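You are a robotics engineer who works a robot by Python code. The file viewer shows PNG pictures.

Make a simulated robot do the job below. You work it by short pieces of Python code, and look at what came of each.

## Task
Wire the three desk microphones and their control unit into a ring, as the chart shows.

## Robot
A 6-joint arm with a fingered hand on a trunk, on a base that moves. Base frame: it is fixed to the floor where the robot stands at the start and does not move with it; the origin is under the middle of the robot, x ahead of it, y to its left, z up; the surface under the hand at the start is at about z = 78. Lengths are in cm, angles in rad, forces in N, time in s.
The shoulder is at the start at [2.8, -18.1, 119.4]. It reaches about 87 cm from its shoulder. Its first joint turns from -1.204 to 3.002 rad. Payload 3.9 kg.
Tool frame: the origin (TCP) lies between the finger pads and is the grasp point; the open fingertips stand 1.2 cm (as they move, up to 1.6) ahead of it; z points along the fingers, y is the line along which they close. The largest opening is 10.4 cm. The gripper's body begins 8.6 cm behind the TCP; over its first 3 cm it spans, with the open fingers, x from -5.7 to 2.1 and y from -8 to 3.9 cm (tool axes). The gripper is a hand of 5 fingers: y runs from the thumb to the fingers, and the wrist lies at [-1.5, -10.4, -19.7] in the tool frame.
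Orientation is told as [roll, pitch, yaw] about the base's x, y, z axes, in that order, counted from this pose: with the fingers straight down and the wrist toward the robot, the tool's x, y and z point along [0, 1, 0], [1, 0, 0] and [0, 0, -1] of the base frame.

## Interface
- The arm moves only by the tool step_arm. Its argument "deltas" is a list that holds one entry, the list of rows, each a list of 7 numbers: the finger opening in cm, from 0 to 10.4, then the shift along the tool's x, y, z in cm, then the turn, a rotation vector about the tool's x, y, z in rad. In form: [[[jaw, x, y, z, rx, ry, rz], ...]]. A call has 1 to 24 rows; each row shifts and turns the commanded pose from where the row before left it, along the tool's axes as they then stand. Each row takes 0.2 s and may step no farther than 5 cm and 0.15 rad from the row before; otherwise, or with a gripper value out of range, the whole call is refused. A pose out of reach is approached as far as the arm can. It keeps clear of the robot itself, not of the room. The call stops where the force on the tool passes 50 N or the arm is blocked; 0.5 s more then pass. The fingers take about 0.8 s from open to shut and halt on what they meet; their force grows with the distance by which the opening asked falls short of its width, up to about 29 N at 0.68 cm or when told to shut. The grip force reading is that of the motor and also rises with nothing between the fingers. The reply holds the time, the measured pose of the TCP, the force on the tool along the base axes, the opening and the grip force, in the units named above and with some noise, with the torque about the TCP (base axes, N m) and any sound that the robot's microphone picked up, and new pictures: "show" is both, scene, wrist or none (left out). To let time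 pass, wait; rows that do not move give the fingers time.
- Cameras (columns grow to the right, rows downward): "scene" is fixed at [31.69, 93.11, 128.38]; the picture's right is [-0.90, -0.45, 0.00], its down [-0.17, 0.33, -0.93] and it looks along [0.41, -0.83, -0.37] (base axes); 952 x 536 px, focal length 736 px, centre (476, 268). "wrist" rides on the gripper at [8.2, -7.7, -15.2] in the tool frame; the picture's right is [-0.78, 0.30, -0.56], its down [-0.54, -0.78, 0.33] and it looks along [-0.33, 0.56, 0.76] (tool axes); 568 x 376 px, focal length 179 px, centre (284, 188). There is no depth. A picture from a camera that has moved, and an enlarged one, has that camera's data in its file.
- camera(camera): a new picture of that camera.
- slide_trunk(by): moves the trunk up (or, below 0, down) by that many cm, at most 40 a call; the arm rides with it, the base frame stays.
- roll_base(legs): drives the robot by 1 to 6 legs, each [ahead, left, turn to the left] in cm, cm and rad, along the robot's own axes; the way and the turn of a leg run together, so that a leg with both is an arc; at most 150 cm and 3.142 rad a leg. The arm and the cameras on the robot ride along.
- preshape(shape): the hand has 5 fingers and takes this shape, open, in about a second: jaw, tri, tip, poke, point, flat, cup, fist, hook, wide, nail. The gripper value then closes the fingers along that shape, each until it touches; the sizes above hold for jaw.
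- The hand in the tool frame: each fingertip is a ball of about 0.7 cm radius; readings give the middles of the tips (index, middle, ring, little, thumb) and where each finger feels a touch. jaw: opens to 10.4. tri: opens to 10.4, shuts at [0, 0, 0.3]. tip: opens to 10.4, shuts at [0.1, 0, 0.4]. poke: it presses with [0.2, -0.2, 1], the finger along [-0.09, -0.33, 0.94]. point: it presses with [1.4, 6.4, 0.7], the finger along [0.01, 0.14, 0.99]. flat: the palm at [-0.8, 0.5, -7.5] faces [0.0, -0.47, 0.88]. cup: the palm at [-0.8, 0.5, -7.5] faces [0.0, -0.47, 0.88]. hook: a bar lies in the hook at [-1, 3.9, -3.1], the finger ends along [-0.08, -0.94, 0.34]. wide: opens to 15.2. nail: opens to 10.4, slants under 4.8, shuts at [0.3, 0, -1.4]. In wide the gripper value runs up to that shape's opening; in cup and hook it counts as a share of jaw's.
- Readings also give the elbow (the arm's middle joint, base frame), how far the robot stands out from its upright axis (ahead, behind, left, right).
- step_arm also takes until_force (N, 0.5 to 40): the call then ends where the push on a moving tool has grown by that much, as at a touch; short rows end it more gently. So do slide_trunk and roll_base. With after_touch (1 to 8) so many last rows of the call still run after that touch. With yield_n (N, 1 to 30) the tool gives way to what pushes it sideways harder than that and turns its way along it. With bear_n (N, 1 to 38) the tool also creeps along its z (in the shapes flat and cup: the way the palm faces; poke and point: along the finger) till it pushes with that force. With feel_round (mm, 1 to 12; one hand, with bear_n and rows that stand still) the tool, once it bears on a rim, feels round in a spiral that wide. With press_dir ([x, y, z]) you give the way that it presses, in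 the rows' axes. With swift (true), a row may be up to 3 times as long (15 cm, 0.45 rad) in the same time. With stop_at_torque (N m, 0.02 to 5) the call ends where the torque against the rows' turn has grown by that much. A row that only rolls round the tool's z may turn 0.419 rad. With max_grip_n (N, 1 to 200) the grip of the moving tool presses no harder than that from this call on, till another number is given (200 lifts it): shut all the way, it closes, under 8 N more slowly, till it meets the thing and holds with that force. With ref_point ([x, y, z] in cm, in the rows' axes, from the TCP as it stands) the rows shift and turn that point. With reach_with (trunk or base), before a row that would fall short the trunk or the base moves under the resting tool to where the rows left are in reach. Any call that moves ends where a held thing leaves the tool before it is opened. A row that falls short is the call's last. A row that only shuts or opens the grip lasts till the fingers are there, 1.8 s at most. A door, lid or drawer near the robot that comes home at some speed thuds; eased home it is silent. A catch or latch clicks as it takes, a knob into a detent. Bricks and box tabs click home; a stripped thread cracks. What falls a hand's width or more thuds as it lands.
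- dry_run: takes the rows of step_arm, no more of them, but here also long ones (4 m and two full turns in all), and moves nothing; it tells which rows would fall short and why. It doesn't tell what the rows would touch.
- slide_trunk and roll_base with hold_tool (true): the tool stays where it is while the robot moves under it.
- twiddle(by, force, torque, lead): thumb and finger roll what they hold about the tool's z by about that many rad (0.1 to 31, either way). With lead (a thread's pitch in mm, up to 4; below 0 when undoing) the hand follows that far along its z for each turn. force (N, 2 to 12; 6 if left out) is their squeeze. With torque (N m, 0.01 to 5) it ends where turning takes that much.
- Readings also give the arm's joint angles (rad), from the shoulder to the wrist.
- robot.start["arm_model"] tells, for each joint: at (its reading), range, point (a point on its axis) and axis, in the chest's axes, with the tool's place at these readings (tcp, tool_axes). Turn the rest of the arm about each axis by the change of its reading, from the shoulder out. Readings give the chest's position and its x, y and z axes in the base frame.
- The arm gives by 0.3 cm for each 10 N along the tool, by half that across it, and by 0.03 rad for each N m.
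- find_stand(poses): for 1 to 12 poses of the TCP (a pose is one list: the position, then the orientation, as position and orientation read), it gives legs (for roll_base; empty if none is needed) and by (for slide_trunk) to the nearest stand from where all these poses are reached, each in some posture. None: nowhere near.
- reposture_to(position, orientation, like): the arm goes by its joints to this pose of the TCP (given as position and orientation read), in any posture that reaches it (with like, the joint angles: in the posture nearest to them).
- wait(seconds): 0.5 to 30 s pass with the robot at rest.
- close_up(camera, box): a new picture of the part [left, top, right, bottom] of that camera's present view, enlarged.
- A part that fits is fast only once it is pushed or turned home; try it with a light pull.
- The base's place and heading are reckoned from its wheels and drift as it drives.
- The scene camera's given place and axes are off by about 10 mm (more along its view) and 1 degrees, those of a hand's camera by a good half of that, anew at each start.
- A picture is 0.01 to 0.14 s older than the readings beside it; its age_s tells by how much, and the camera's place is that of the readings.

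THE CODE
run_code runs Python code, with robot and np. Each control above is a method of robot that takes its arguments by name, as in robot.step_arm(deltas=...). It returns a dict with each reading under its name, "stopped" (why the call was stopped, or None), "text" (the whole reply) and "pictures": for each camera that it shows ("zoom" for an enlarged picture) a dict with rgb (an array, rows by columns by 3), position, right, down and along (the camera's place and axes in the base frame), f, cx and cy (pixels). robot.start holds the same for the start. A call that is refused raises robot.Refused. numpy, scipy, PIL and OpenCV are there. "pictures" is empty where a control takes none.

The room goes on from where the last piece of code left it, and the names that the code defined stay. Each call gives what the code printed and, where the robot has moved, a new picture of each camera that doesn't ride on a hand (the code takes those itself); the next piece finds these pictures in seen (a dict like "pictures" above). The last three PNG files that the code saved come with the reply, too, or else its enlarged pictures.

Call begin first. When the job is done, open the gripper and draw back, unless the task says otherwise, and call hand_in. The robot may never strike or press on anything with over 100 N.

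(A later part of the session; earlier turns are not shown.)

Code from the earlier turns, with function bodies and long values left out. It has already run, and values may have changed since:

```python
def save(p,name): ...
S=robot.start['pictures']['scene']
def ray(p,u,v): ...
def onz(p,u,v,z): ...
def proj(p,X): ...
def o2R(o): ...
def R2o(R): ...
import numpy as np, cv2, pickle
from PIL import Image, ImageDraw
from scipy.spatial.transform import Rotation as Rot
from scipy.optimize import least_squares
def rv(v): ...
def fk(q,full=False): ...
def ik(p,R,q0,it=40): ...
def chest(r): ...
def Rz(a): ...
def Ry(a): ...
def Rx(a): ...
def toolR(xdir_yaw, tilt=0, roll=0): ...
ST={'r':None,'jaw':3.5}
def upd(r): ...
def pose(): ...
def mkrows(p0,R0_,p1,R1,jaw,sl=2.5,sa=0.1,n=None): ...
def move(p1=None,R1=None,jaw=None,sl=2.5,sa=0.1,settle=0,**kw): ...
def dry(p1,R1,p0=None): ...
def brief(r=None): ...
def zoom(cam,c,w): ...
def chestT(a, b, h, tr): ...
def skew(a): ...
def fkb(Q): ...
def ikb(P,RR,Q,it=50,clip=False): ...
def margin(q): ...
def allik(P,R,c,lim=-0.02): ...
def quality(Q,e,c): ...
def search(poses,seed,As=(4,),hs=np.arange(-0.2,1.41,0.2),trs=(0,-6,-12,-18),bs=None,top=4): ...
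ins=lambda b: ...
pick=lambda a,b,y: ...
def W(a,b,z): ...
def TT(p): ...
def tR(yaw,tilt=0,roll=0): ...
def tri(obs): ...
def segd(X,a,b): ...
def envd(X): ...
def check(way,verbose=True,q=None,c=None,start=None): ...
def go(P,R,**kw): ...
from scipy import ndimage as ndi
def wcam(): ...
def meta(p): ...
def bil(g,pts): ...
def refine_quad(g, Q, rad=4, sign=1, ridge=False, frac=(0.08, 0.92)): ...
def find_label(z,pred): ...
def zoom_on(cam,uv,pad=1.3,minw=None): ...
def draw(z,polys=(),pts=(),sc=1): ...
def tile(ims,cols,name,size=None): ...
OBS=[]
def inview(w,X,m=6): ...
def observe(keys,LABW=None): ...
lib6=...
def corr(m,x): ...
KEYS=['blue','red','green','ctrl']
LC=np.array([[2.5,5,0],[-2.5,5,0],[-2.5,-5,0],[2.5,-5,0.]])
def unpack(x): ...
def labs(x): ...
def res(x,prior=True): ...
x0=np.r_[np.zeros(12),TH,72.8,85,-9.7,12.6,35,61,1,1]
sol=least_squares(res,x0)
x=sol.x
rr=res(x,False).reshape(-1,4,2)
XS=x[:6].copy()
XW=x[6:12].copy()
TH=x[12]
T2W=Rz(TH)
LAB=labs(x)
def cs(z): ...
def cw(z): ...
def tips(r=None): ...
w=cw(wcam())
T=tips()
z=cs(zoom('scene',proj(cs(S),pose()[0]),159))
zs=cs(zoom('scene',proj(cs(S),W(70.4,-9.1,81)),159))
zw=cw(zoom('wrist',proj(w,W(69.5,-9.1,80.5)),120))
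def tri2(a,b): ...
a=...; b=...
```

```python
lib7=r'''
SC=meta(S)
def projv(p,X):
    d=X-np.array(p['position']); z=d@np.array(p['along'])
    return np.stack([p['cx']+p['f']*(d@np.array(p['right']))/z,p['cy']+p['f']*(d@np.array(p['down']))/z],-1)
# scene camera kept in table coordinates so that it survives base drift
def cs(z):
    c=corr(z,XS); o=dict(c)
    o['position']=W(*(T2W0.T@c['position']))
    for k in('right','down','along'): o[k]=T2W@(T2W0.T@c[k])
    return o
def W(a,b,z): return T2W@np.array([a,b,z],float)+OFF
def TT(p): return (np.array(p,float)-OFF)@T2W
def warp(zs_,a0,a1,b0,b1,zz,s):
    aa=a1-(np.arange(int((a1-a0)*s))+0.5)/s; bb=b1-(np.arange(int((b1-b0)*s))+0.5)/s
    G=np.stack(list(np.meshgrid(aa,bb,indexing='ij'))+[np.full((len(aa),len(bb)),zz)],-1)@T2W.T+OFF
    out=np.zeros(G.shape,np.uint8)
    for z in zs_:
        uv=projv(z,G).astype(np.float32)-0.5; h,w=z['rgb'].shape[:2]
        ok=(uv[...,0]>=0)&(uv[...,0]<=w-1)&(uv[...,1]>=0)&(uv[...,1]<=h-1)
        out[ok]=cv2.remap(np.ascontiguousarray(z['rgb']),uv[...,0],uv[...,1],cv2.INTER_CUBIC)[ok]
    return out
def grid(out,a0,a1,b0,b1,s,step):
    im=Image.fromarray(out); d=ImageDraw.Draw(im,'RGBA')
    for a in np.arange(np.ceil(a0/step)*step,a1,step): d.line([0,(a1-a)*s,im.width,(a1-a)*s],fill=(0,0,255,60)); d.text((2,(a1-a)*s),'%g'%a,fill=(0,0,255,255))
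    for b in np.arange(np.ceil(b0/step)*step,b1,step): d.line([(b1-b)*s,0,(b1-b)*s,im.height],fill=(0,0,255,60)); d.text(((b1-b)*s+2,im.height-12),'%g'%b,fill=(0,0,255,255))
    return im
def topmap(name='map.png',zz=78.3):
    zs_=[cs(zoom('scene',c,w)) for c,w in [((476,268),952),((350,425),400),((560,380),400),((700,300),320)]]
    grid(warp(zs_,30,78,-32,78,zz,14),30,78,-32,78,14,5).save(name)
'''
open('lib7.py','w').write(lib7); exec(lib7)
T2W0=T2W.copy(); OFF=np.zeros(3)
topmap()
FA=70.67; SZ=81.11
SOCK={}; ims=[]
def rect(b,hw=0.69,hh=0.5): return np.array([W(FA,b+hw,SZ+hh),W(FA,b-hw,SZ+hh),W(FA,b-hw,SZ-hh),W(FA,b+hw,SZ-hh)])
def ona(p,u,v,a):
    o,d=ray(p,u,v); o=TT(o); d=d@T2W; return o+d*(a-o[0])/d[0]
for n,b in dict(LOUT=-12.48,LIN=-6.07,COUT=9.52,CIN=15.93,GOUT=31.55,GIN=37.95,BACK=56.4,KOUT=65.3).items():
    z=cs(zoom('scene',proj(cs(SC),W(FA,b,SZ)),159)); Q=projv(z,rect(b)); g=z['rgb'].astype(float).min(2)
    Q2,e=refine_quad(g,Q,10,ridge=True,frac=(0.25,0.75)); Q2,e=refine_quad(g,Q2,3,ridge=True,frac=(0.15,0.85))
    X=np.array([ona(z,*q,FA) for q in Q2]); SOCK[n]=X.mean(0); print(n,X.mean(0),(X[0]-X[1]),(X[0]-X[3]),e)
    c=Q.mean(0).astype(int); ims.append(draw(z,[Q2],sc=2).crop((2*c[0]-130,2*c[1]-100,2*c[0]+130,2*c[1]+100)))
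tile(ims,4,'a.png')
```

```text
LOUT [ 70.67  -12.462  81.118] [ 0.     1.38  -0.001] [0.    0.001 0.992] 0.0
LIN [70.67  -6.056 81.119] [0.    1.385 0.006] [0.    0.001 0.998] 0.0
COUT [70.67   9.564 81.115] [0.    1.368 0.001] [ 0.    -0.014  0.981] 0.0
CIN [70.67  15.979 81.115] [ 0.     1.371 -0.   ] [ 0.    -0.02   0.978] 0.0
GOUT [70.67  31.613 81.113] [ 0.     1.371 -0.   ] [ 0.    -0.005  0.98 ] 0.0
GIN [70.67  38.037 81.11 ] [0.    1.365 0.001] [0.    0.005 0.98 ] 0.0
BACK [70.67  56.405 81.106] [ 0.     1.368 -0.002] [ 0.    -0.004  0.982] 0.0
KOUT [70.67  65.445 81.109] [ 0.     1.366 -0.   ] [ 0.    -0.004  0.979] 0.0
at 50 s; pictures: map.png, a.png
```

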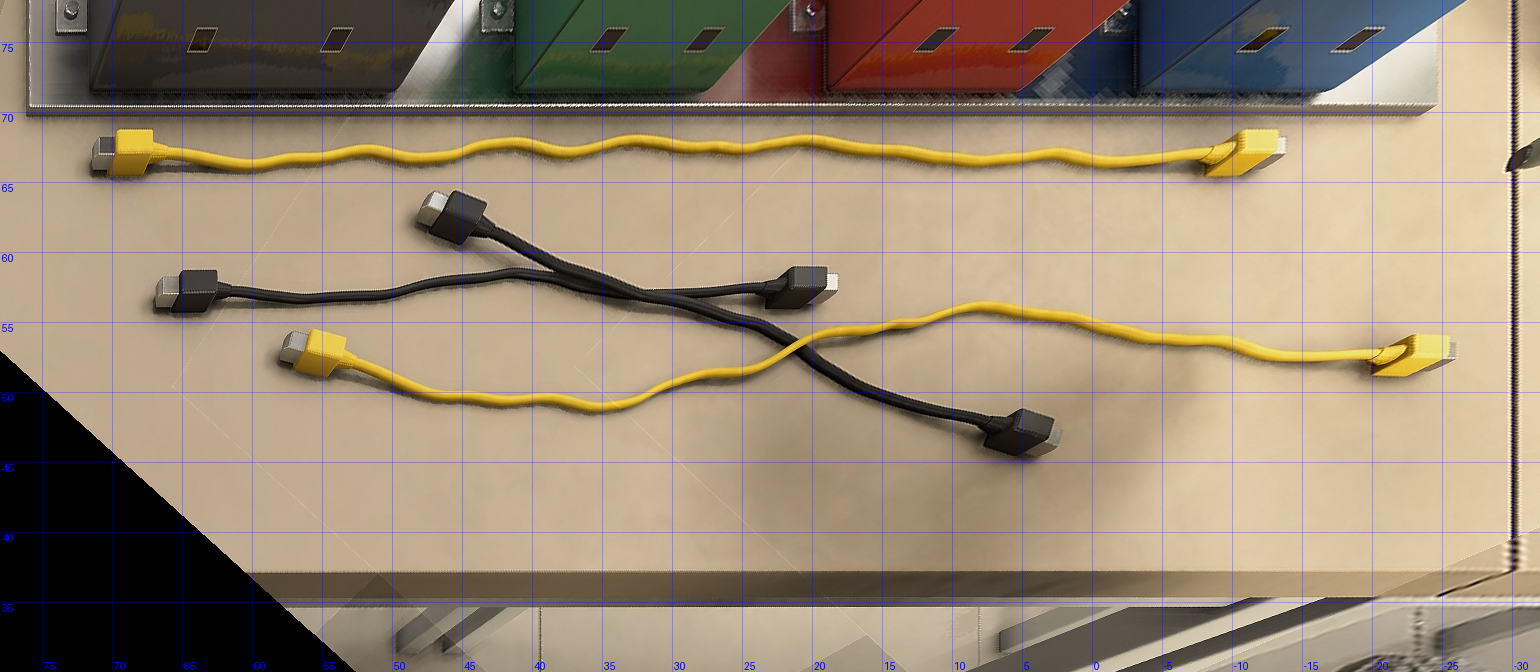

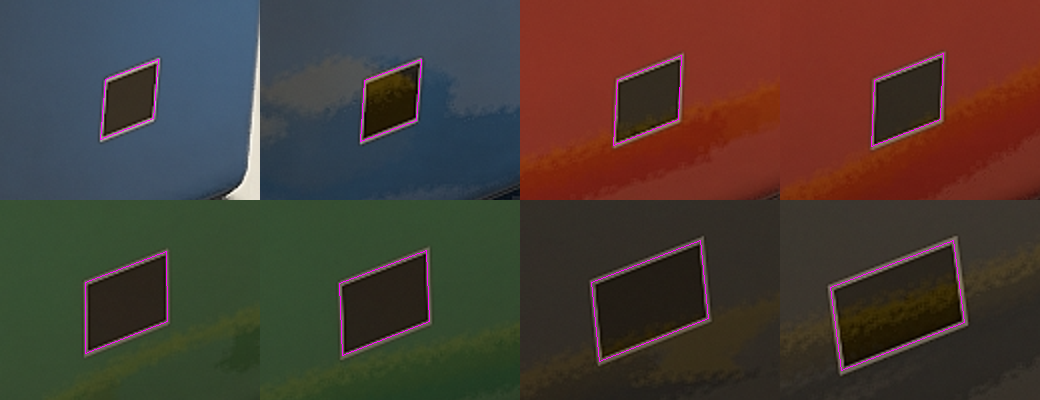

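```python
r=upd(robot.preshape(shape='tip'))
r=go(W(60,-10,82),tR(0.3,0.15),jaw=3.0,settle=2)
r=move(W(60,-10,80),tR(0.3,0.15),settle=2); brief()
r=move(W(60,-10,78.5),tR(0.3,0.15),sl=0.15,until_force=2); print(r['text']); print(TT(tips()))
r=move(W(60,-10,86),tR(0.3,0.15))
for y in [1.57,1.3]:
  for ro in [0,-0.12]:
    print(y,ro,end=' '); check([(W(64,-10,86),tR(y,0,ro)),(W(66,-10,79.2),tR(y,0,ro)),(W(66,-10,80.2),tR(y,0,ro)),(W(58,-10,80.2),tR(y,0,ro))])
```

```text
{'position': [51.86, -31.65, 79.88], 'orientation': [0.147, 0.004, -1.649], 'contact_force': [0.5, 0.1, 0.1], 'mean force': [0.02, 0.31, -0.79], 'wrist_torque': [0.01, -0.02, 0.0], 'gripper_width': 2.97, 'gripper_force': 0.1, 'joint angles': [-0.442, 2.187, 0.0, 1.995, -1.719, 1.318, -0.244]}
STOPPED: stopped in row 7: the force on the tool changed by as much as was asked; the commanded pose now lies on the row's line, as far along as the tool got
clock: 55.7
position: [51.9, -31.55, 79.16]
orientation: [0.147, 0.004, -1.649]
contact_force: [-0.3, -0.7, 0.8]
wrist_torque: [0.0, 0.03, 0.01]
gripper_width: 3.07
gripper_force: 0.1
shape: tip
fingertips: [[0.0, 2.19, 0.42], [-0.92, -0.33, -4.64], [-2.49, -0.69, -5.48], [-3.57, -0.73, -6.06], [-0.01, -2.34, 0.26]]
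joint angles: [-0.476, 2.21, 0.0, 1.983, -1.712, 1.285, -0.23]
elbow: [39.62, -37.81, 122.84]
joints allow a turn about the tool's z of: [1.92, -0.524]
trunk travel left (down, up): [-19.9, 25.8]
robot x, y, heading: [1.77, -6.42, 0.467]
stands out: [45.2, 29.0, 28.4, 52.9]
chest position: [3.67, -6.34, 109.17]
chest axes: [[0.8793, 0.4429, -0.1749], [-0.4493, 0.8934, 0.0036], [0.1579, 0.0754, 0.9846]]
stopped in row 7: the force on the tool changed by as much as was asked; the commanded pose now lies on the row's line, as far along as the tool got
[[ 60.612 -12.108  78.736]
 [ 58.292 -10.212  83.616]
 [ 56.585 -10.369  84.219]
 [ 55.472 -10.676  84.635]
 [ 59.233  -7.794  78.911]]
1.57 0 quality -1.00 margin 0.24 {'table': 4.6, 'units': -1.1, 'mic': 7.4} [-0.23  1.89  2.28 -2.07  1.06 -1.43]
1.57 -0.12 quality -1.00 margin 0.15 {'table': 4.1, 'units': -0.5, 'mic': 8.0} [-0.21  1.71  2.36 -2.24  1.26 -1.43]
1.3 0 quality -1.00 margin 0.16 {'table': 4.6, 'units': -1.1, 'mic': 7.5} [-0.29  1.99  2.26 -2.1   1.21 -1.02]
1.3 -0.12 quality -1.00 margin 0.14 {'table': 4.1, 'units': -0.5, 'mic': 8.0} [-0.09  1.58  2.35 -2.39  1.67 -1.2 ]
at 57 s; pictures: scene
```

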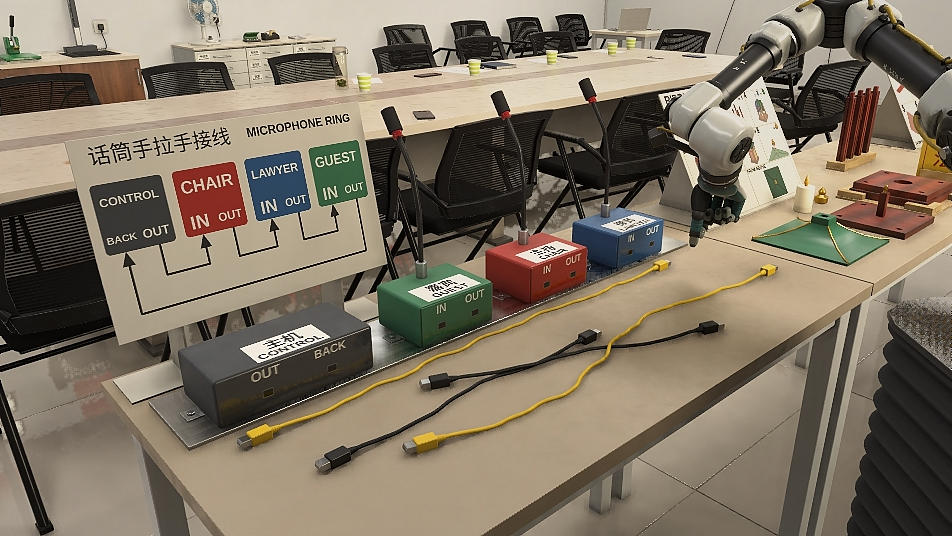

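```python
def basepose():
    x,y,h=ST['r']['robot x, y, heading']; t=TT([x,y,0]); return t[0],t[1],h-TH,-(ST['r']['trunk travel left (down, up)'][0]+30)*1.0
print(basepose())
def chestW(a,b,h,tr):
    c=chestT(a,b,h,tr); return W(*c[0]),T2W@c[1]
print(chestW(*basepose()),chest(ST['r']))
a_,b_,h_,_=basepose()
for tr in [-10,-4,0]:
  for tilt in [0,-0.2,-0.35]:
    c=chestW(a_,b_,h_,tr); y=1.57; ro=-0.12; print(tr,tilt,end=' ')
    check([(W(64,-10,86),tR(y,tilt,ro)),(W(66,-10,79.2),tR(y,tilt,ro)),(W(66,-10,80.2),tR(y,tilt,ro)),(W(60,-10,80.2),tR(y+0.3,tilt,ro))],c=c)
```

```text
(np.float64(4.026045251220025), np.float64(-5.304739356003147), np.float64(0.8471883902512715), -10.100000000000001)
(array([  3.757,  -5.698, 109.136]), array([[ 0.879, -0.45 ,  0.156],
       [ 0.443,  0.893,  0.079],
       [-0.175,  0.   ,  0.985]])) (array([  3.62,  -6.37, 109.17]), array([[ 0.879, -0.449,  0.157],
       [ 0.443,  0.893,  0.075],
       [-0.174,  0.004,  0.985]]))
-10 0 quality -1.00 margin 0.18 {'table': 4.1, 'units': -0.5, 'mic': 8.0} [-0.35  1.95  2.27 -2.01  0.72 -1.75]
-10 -0.2 quality -1.00 margin 0.20 {'table': 4.0, 'units': -0.5, 'mic': 8.0} [-0.41  2.09  2.3  -2.3   0.97 -1.39]
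-10 -0.35 quality -1.00 margin 0.19 {'table': 3.8, 'units': -0.5, 'mic': 8.1} [-0.22  1.75  2.33 -2.44  1.38 -1.68]
-4 0 quality -1.00 margin 0.27 {'table': 4.1, 'units': -0.5, 'mic': 8.0} [-0.59  1.84  2.16 -2.59  0.77 -1.32]
-4 -0.2 quality -1.00 margin 0.20 {'table': 4.0, 'units': -0.5, 'mic': 8.0} [-0.53  1.8   2.21 -2.66  1.08 -1.41]
-4 -0.35 quality 0.15 margin 0.18 {'table': 3.8, 'units': -0.5, 'mic': 8.1} [-0.67  2.08  2.21 -2.66  1.19 -1.19]
0 0 quality -1.00 margin -0.17 {'table': 4.1, 'units': -0.5, 'mic': 8.0} [-0.87  2.04  2.14 -3.03  0.83 -0.76]
0 -0.2 quality 0.03 margin 0.03 {'table': 4.0, 'units': -0.5, 'mic': 8.0} [-0.89  2.15  2.13 -2.83  1.03 -0.89]
0 -0.35 quality 0.04 margin 0.04 {'table': 3.8, 'units': -0.5, 'mic': 8.1} [-1.05  2.45  2.09 -2.68  1.08 -0.73]
at 57 s; pictures: none, as the robot has not moved
```

```python
def envd(X):
    d={'table':X[...,2]-78+np.maximum(0,35-X[...,0])}
    d['units']=np.linalg.norm(np.maximum(0,np.stack([70.6-X[...,0],X[...,2]-85.3,-16-X[...,1]],-1)),axis=-1)
    d['mic']=np.min([np.minimum(segd(X,(79.8,b,84),(80.5,b,97)),segd(X,(80.5,b,97),(85.5,b,110)))-1 for b in [-9.2,12.8,34.8]],0)
    return d
R=tR(0,0.3)
check([(W(67.9,-7.3,84),R),(W(67.9,-7.3,79.2),R),(W(60,-7.3,79.2),R)])
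go(W(67.9,-7.3,84),R,jaw=0.4,settle=1)
move(W(67.9,-7.3,80.6),R,sl=1,settle=2); brief(); print(TT(tips())[[0,4]])
def look(P=None,ww=110,name='a.png',pts=(),polys=(),sw=159):
    P=pose()[0] if P is None else P
    w=cw(wcam()); zw=cw(zoom('wrist',proj(w,P),ww)); zs=cs(zoom('scene',proj(cs(SC),P),sw))
    ims=[draw(z,[projv(z,q) for q in polys],[proj(z,t) for t in pts],sc=s) for z,s in((zw,536/376),(zs,1))]
    T=Image.new('RGB',(ims[0].width+952,536)); T.paste(ims[0],(0,0)); T.paste(ims[1],(ims[0].width,0)); T.save(name)
    return zw,zs
zw,zs=look()
```

```text
quality 0.10 margin 0.10 {'table': 3.3, 'units': 2.4, 'mic': 9.5} [-0.64  2.46  1.89 -1.47  1.16  0.1 ]
{'position': [60.22, -31.9, 80.54], 'orientation': [0.298, -0.001, -1.951], 'contact_force': [-0.1, -1.3, 0.5], 'mean force': [0.06, -0.13, -0.44], 'wrist_torque': [-0.03, 0.0, -0.01], 'gripper_width': 0.51, 'gripper_force': 0.1, 'joint angles': [-0.641, 2.412, 0.0, 1.644, -1.422, 1.199, -0.157]}
[[67.956 -8.105 80.236]
 [67.816 -6.225 80.316]]
at 60 s; pictures: scene, a.png
```

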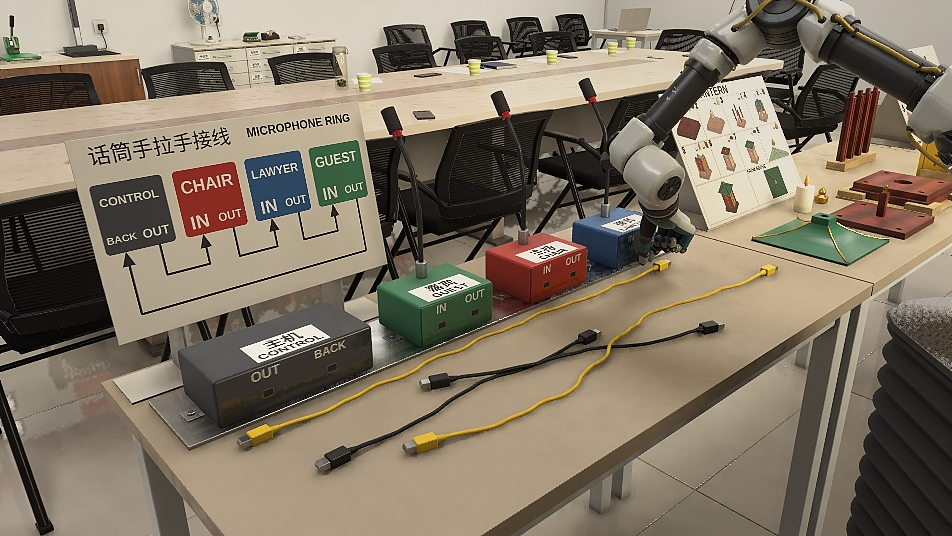

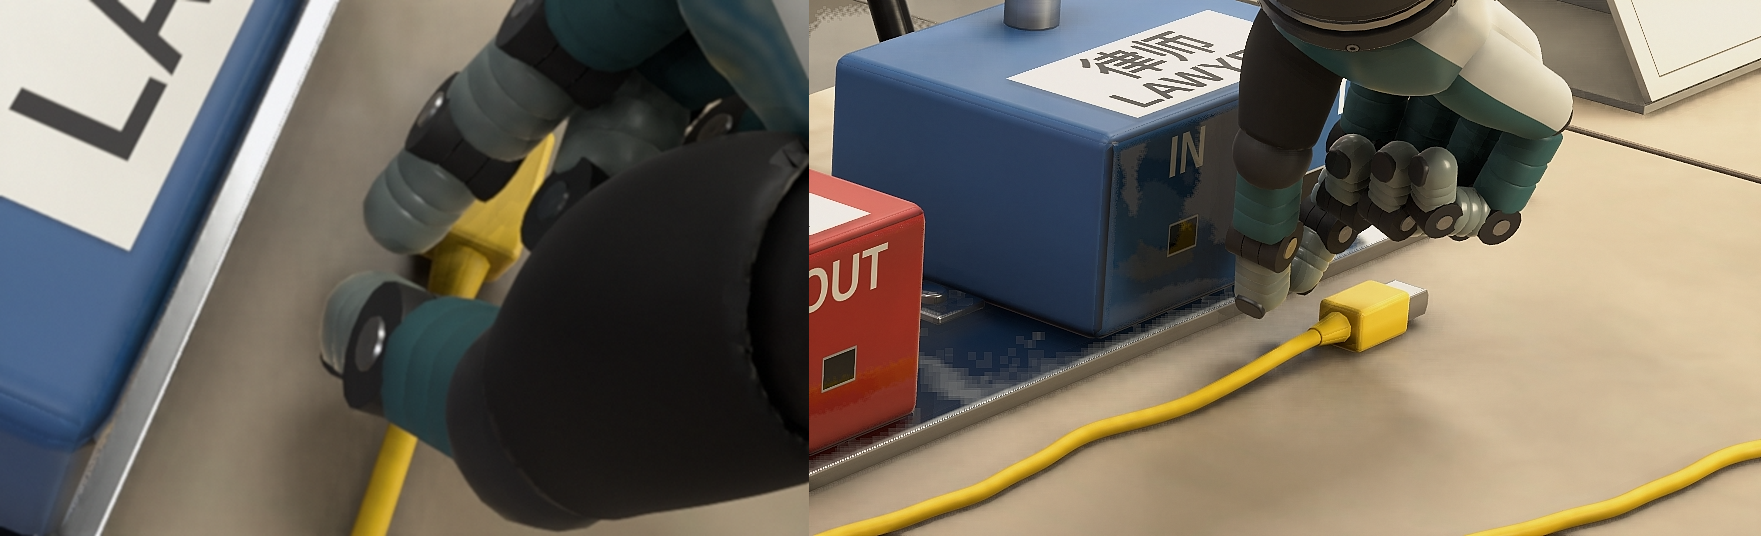

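```python
move(W(68.3,-7.1,80.6),R)
r=move(W(68.3,-7.1,78.9),R,sl=0.15,until_force=2); print(TT(r['position']),r['contact_force'])
z0=r['position'][2]+0.12
move(W(68.3,-7.1,z0),R); brief()
r=move(W(63.3,-7.1,z0),R,sl=0.5,until_force=6); brief()
zw,zs=look()
```

```text
STOPPED: stopped in row 11: the force on the tool changed by as much as was asked; the commanded pose now lies on the row's line, as far along as the tool got
[68.426 -7.061 79.27 ] [0.5, -0.5, -0.3]
{'position': [60.84, -32.0, 79.31], 'orientation': [0.298, -0.001, -1.951], 'contact_force': [0.5, 0.9, -0.5], 'wrist_torque': [-0.01, -0.02, -0.01], 'gripper_width': 0.51, 'gripper_force': 0.0, 'joint angles': [-0.686, 2.424, 0.0, 1.613, -1.412, 1.169, -0.159]}
{'position': [56.02, -30.19, 79.39], 'orientation': [0.298, -0.001, -1.951], 'contact_force': [-0.2, 0.7, -0.3], 'wrist_torque': [0.02, 0.0, 0.05], 'gripper_width': 0.51, 'gripper_force': 0.0, 'joint angles': [-0.641, 2.447, 0.0, 1.796, -1.45, 1.175, 0.005]}
at 66 s; pictures: scene, a.png
```

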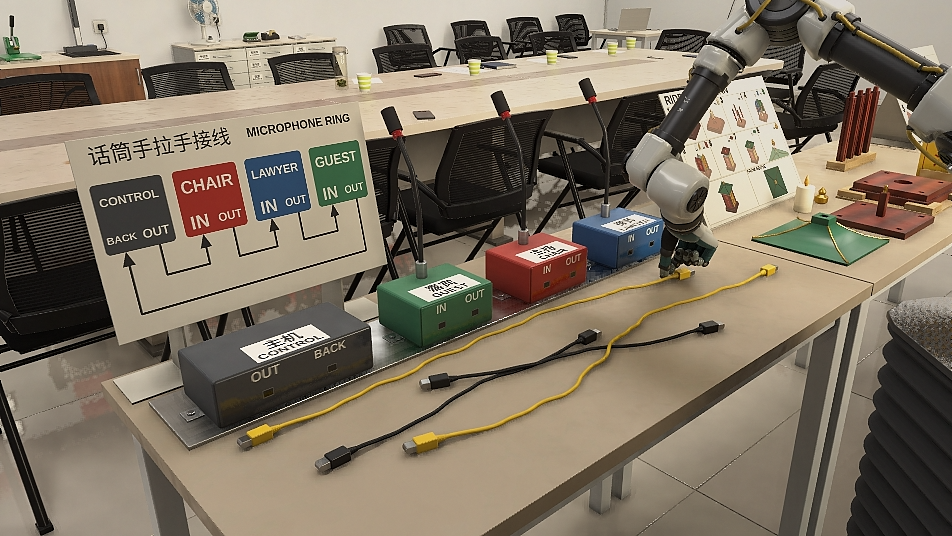

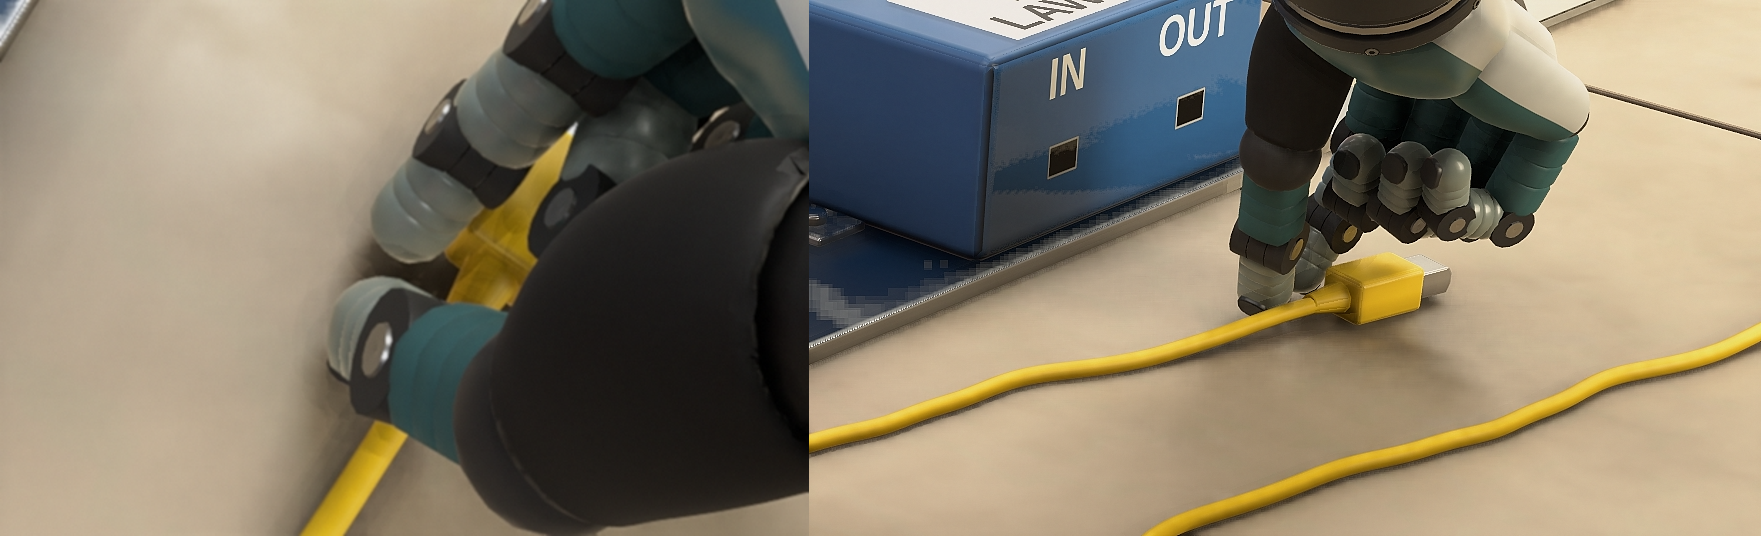

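```python
r=move(W(61.0,-7.1,z0),R,sl=0.5,until_force=6)
move(W(61.6,-7.1,z0+0.1),R); move(W(61.6,-7.1,84),R,sl=1.2)
check([(W(59.5,-8,85),tR(-1.7,0.2))])
check([(W(59.5,-8,85),tR(-1.7,0.2)),(W(59.5,-10,79.3),tR(-1.7,0.2))])
check([(W(59.5,-8,85),tR(-1.7,0.1)),(W(59.5,-10,79.3),tR(-1.7,0.1))])
go(W(59,-6,85),tR(-1.0,0.2),jaw=3.0,settle=2)
zw,zs=look(W(59.8,-9.8,78.7),ww=95)
```

```text
quality 0.15 margin 0.15 {'table': 8.1, 'units': 7.1, 'mic': 5.9} [-0.54  2.07  1.4  -0.64  1.55  0.75]
quality 0.15 margin 0.15 {'table': 4.0, 'units': 5.4, 'mic': 3.5} [-0.68  2.04  1.38 -0.64  1.44  0.67]
quality 0.16 margin 0.16 {'table': 4.5, 'units': 5.7, 'mic': 3.4} [-0.6   1.95  1.4  -0.68  1.43  0.64]
at 72 s; pictures: scene, a.png
```

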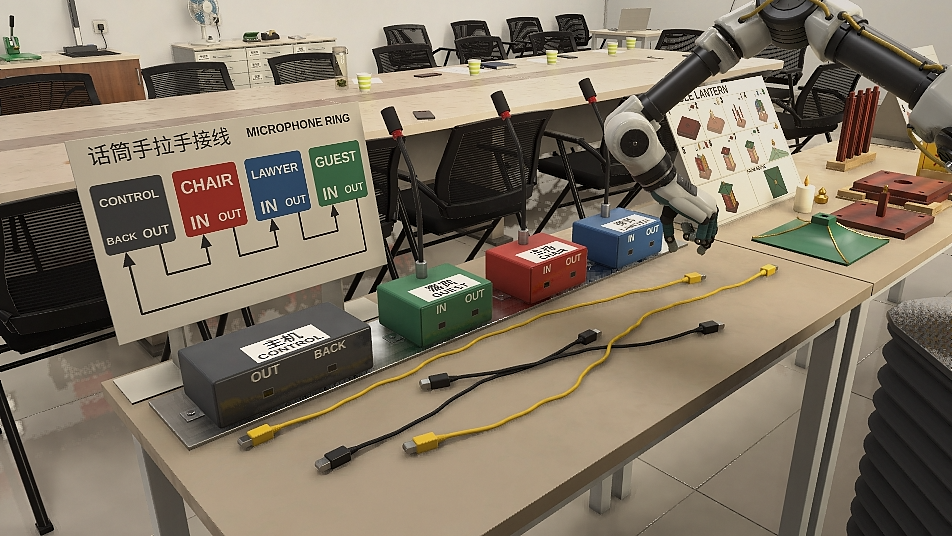

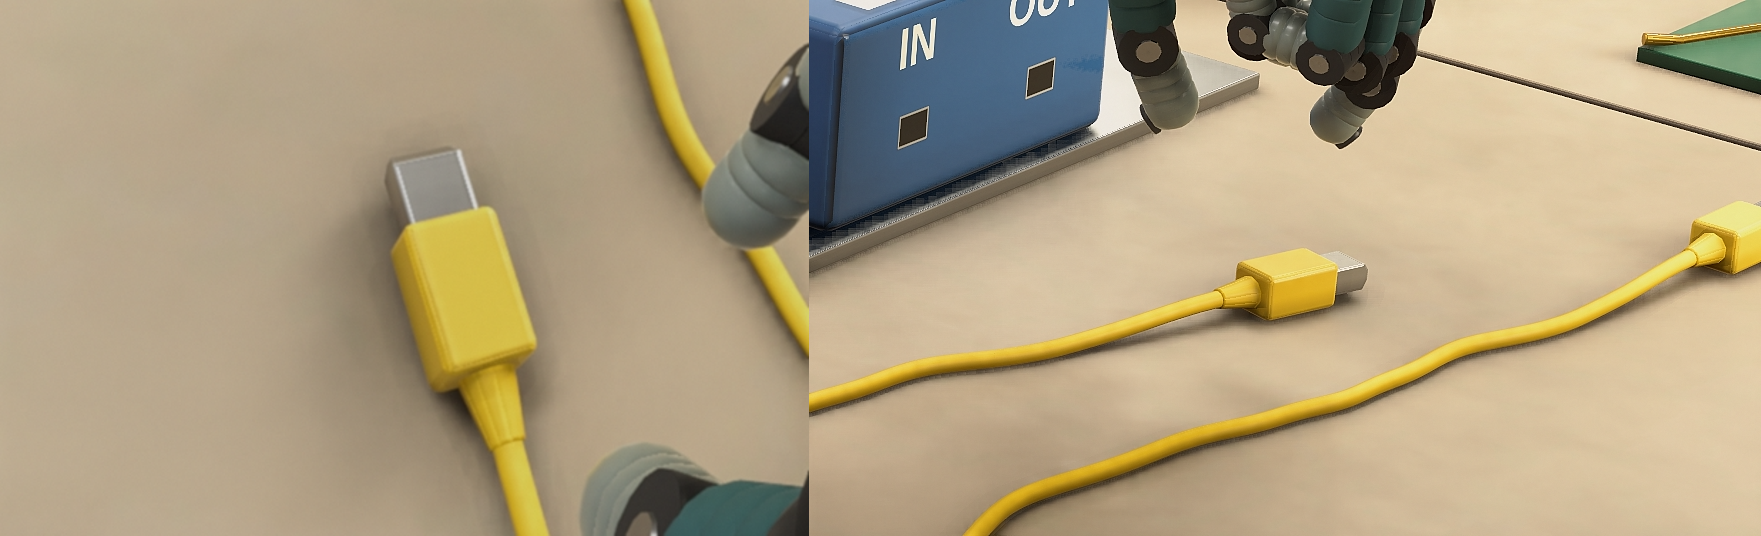

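```python
lib8=r'''
import itertools
_s=np.array([[np.cos(a)*np.cos(b),np.sin(a)*np.cos(b),np.sin(b)] for a in np.linspace(0,np.pi/2,4) for b in np.linspace(0,np.pi/2,4)])
DIM=np.array([1.3,0.8,0.65,2.6,0.6,0.4])
def parts(D):
    r=0.15; body=np.vstack([(np.array(D[:3])-r+r*_s)*sg for sg in itertools.product([-1,1],repeat=3)])
    ch=0.15
    shell=np.array([[x,sy*D[4],sz*h] for x,h in [(D[0],D[5]),(D[3]-ch,D[5]),(D[3],D[5]-ch)] for sy in(-1,1) for sz in(-1,1)])
    boot=np.array([[x,rr*np.cos(a),rr*np.sin(a)] for x,rr in[(-D[0],0.45),(-D[0]-1.25,0.28)] for a in np.arange(12)*np.pi/6])
    return [body,shell,boot]
def hulls(z,p,R,D):
    out=[]
    for V in parts(D):
        uv=projv(z,p+V@R.T); h=cv2.convexHull(uv.astype(np.float32),returnPoints=False).ravel(); out.append((h,uv))
    return out
def inside(poly,pts,m=0): return np.array([cv2.pointPolygonTest(poly.astype(np.float32),(float(a),float(b)),True)>-m for a,b in pts])
def fitplug(views,p,R,D=None,mode='full',fitD=False,rads=(0.35,0.25,0.15,0.1,0.06,0.05),occ=None,verbose=True):
    D=np.array(DIM if D is None else D,float); p=np.array(p,float); R=R.copy()
    G=[ndi.gaussian_filter(cv2.cvtColor(np.ascontiguousarray(z['rgb']),cv2.COLOR_RGB2LAB).astype(float)*[1,1.5,1.5],(1,1,0)) for z in views]
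    for rad in rads:
        M=[]
        for vi,(z,g) in enumerate(zip(views,G)):
            H=hulls(z,p,R,D); sc=z['f']/((p-z['position'])@z['along']); polys=[uv[h] for h,uv in H]
            for k in (0,1):
                h,uv=H[k]; cen=uv[h].mean(0); I=[];J=[];Tt=[];N=[]
                for i,j in zip(h,np.roll(h,-1)):
                    L=np.linalg.norm(uv[j]-uv[i])
                    if L<0.3*sc: continue
                    t=(uv[j]-uv[i])/L; n=np.array([-t[1],t[0]]); n*=np.sign(n@(uv[i]-cen)); ns=int(L/sc/0.08)
                    for s in (np.arange(ns)+0.5)/ns: I.append(i);J.append(j);Tt.append(s);N.append(n)
                I=np.array(I);J=np.array(J);Tt=np.array(Tt)[:,None];N=np.array(N); P=uv[I]*(1-Tt)+uv[J]*Tt
                ok=(P[:,0]>3)&(P[:,1]>3)&(P[:,0]<g.shape[1]-3)&(P[:,1]<g.shape[0]-3)
                cam=R.T@(z['position']-p)
                if k==0:
                    ok&=~inside(polys[2],P,0.05*sc)
                    if cam[0]>D[0]: ok&=~inside(polys[1],P,0.05*sc)
                else: ok&=~inside(polys[0],P,0.08*sc)
                if occ is not None: ok&=~occ(z,P,p)
                if ok.sum()==0: continue
                I,J,Tt,N,P=I[ok],J[ok],Tt[ok],N[ok],P[ok]
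                off=np.linspace(-rad*sc,rad*sc,41); pts=P[:,None]+off[None,:,None]*N[:,None]
                gr=np.sqrt(sum((bil(g[...,c],pts+N[:,None]*1.0)-bil(g[...,c],pts-N[:,None]*1.0))**2 for c in range(3)))
                gr2=gr*np.exp(-0.5*(off/(rad*sc*0.9))**2); kk=gr2.argmax(1); st=gr[np.arange(len(kk)),kk]
                good=(st>6)&(kk>0)&(kk<40)
                M.append((z,k,I[good],J[good],Tt[good],N[good],(P+off[kk][:,None]*N)[good],sc,np.sqrt(np.minimum(st[good],30)/30)))
        def app(x):
            d=x[:6].copy()
            if mode=='flat': d[[2,3,4]]=0
            return p+d[:3],rv(d[3:6])@R,D+(x[6:] if fitD else 0)
        def f(x):
            pp,RR,DD=app(x); V=parts(DD); o=[]
            for z,k,I,J,Tt,N,Q,sc,w in M:
                X=pp+(V[k][I]*(1-Tt)+V[k][J]*Tt)@RR.T; o.append(((projv(z,X)-Q)*N).sum(1)/sc*w)
            return np.concatenate(o+[x*0.03])
        s=least_squares(f,np.zeros(12 if fitD else 6),loss='cauchy',f_scale=max(0.015,rad/5)); p,R,D=app(s.x)
    e=np.abs(s.fun)
    if verbose: print('fit: n',len(e),'med err %.3f'%np.median(e),'pos',TT(p),'ypr',ypr(R),D if fitD else '')
    return p,R,D
def ypr(R): return Rot.from_matrix(T2W.T@R).as_euler('ZYX')
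def plugR(y,p=0,r=0): return T2W@Rot.from_euler('ZYX',[y,p,r]).as_matrix()
def showfit(views,p,R,D=None,name='a.png',extra=(),half=3.6):
    D=DIM if D is None else D; ims=[]
    for z in views:
        sc=z['f']/((p-z['position'])@z['along']); k=330/(half*sc); c=proj(z,p+R[:,0]*0.5)*k
        im=draw(z,[uv[h] for h,uv in hulls(z,p,R,D)]+[projv(z,q) for q in extra],sc=k); ims.append(im.crop((int(c[0]-360),int(c[1]-300),int(c[0]+360),int(c[1]+300))))
    tile(ims,len(ims),name)
'''
open('lib8.py','w').write(lib8); exec(lib8)
k=536/376
a=TT(onz(zw,449/k,216/k,79.3)); b=TT(onz(zw,490/k,357/k,79.3)); print(a,b)
c=(a+b)/2; y=np.arctan2(*(a-b)[[1,0]])
p,Rp,D=fitplug([zw,zs],W(c[0],c[1],78.65),plugR(y),fitD=True)
showfit([zw,zs],p,Rp,D)
```

```text
[ 58.908 -10.134  79.3  ] [59.607 -7.827 79.3  ]
fit: n 234 med err 0.003 pos [59.226 -8.932 78.659] ypr [-1.848  0.003  0.001] [1.289 0.786 0.683 2.474 0.587 0.4  ]
at 72 s; pictures: a.png
```

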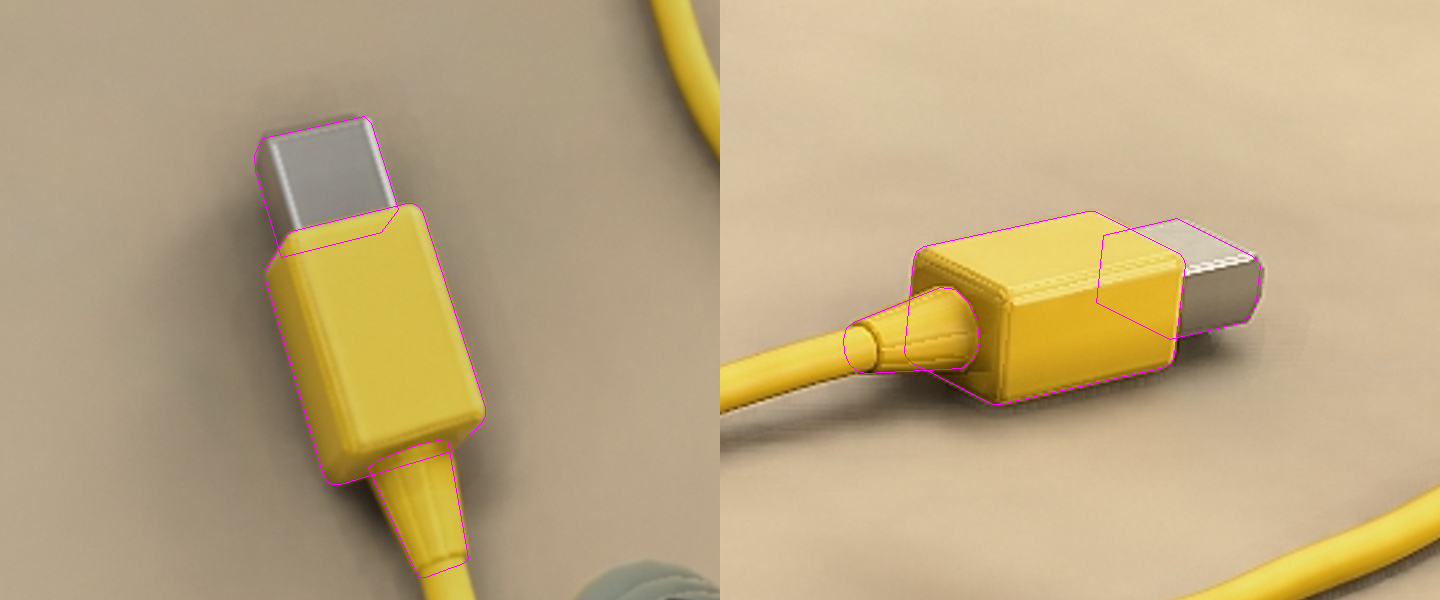

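```python
DIM=np.array([1.29,0.79,0.685,2.475,0.59,0.4])
def graspPose(p,Rp,tilt=0.2,back=0.15,z=79.25):
    y=ypr(Rp)[0]; R=tR(y,tilt); d=plugR(y)[:,0]
    P=p-d*back-R@np.array([0.05,-0.07,0.33]); P[2]=z
    return P,R
Pg,Rg=graspPose(p,Rp)
print(check([(Pg+[0,0,4],Rg),(Pg,Rg)]))
go(Pg+[0,0,4],Rg,jaw=3.0)
move(Pg+[0,0,1.5],Rg,sl=1.2,settle=1)
r=move(Pg,Rg,sl=0.3,until_force=4); brief(); print(pose()[0]-Pg)
zw,zs=look(p,ww=95)
```

```text
quality 0.27 margin 0.27 {'table': 4.0, 'units': 5.2, 'mic': 3.2} [-0.67  2.03  1.38 -0.57  1.4   0.78]
True
{'position': [51.85, -29.89, 79.26], 'orientation': [0.2, 0.002, 2.485], 'contact_force': [0.3, 0.3, 0.2], 'wrist_torque': [0.04, -0.01, 0.01], 'gripper_width': 3.06, 'gripper_force': 0.1, 'joint angles': [-0.656, 2.025, 0.0, 1.403, -0.579, 1.396, 0.801]}
[0.061 0.131 0.01 ]
at 77 s; pictures: scene, a.png
```

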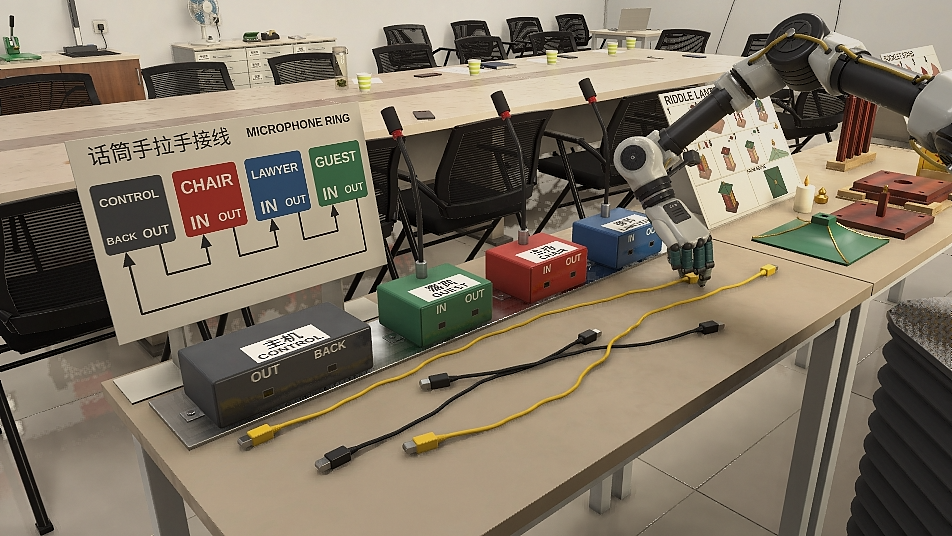

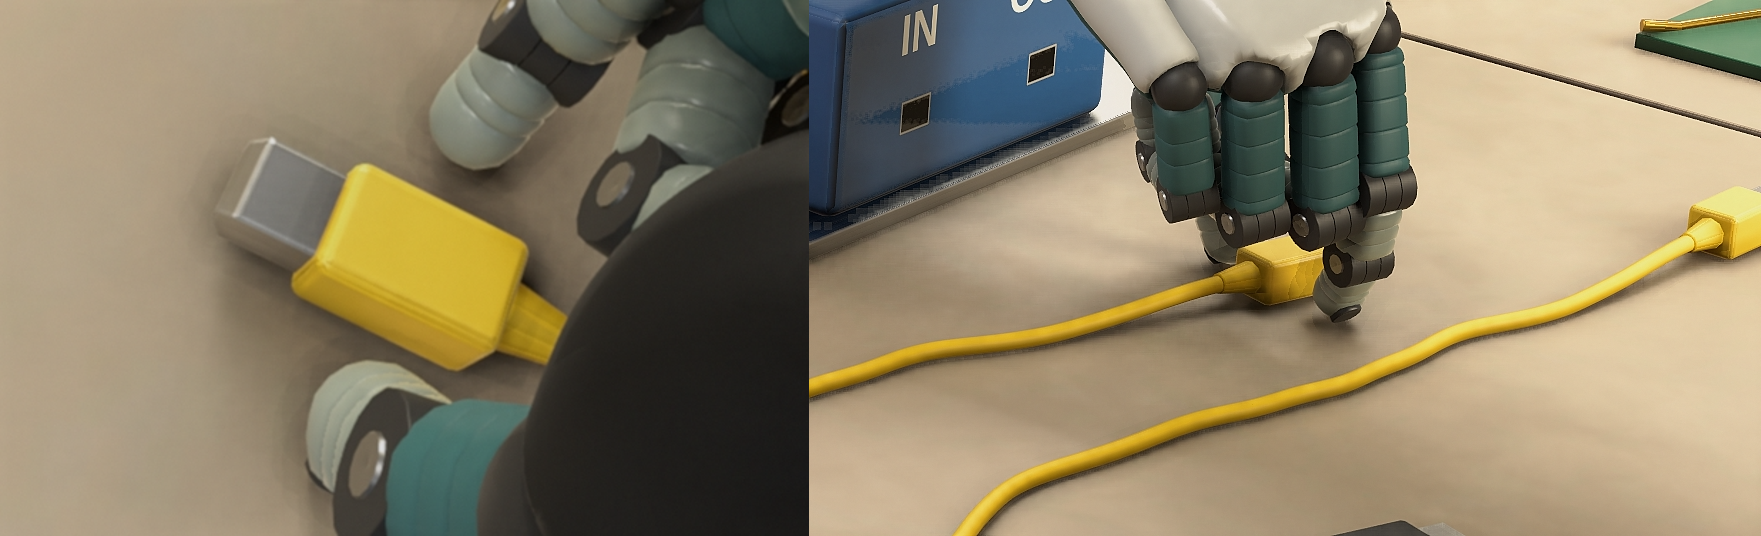

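```python
def grip(j,**kw):
    ST['jaw']=j; return upd(robot.step_arm(deltas=[[[j,0,0,0,0,0,0]]*3],**kw))
grip(2.0); r=grip(0,max_grip_n=20); print(r['text'])
zw,zs=look(p,ww=95)
p2,Rp2,_=fitplug([zw,zs],p,Rp)
showfit([zw,zs],p2,Rp2,name='b.png')
```

```text
clock: 79.8
position: [51.85, -29.9, 79.25]
orientation: [0.2, 0.002, 2.485]
contact_force: [-0.7, -0.7, 0.9]
mean force: [0.21, -0.05, -0.09]
wrist_torque: [0.03, 0.0, -0.03]
gripper_width: 1.48
gripper_force: 19.8
shape: tip
fingertips: [[0.2, 1.42, 0.21], [-0.75, -0.25, -5.76], [-2.51, -0.59, -6.53], [-3.68, -0.6, -7.01], [-0.09, -1.07, 0.2]]
touch: [[0.1, 0.92, 0.32], -, -, -, [-0.1, -0.63, 0.24]]
joint angles: [-0.656, 2.025, 0.0, 1.403, -0.579, 1.396, 0.801]
elbow: [39.67, -41.38, 116.03]
joints allow a turn about the tool's z of: [0.524, -3.142]
trunk travel left (down, up): [-19.9, 25.8]
robot x, y, heading: [1.77, -6.42, 0.467]
stands out: [49.2, 29.0, 28.4, 60.7]
chest position: [3.71, -6.39, 109.24]
chest axes: [[0.8793, 0.443, -0.1749], [-0.4493, 0.8934, 0.0041], [0.1581, 0.075, 0.9846]]
fit: n 166 med err 0.007 pos [59.006 -8.587 78.672] ypr [-1.723  0.054  0.017]
at 80 s; pictures: scene, a.png, b.png
```

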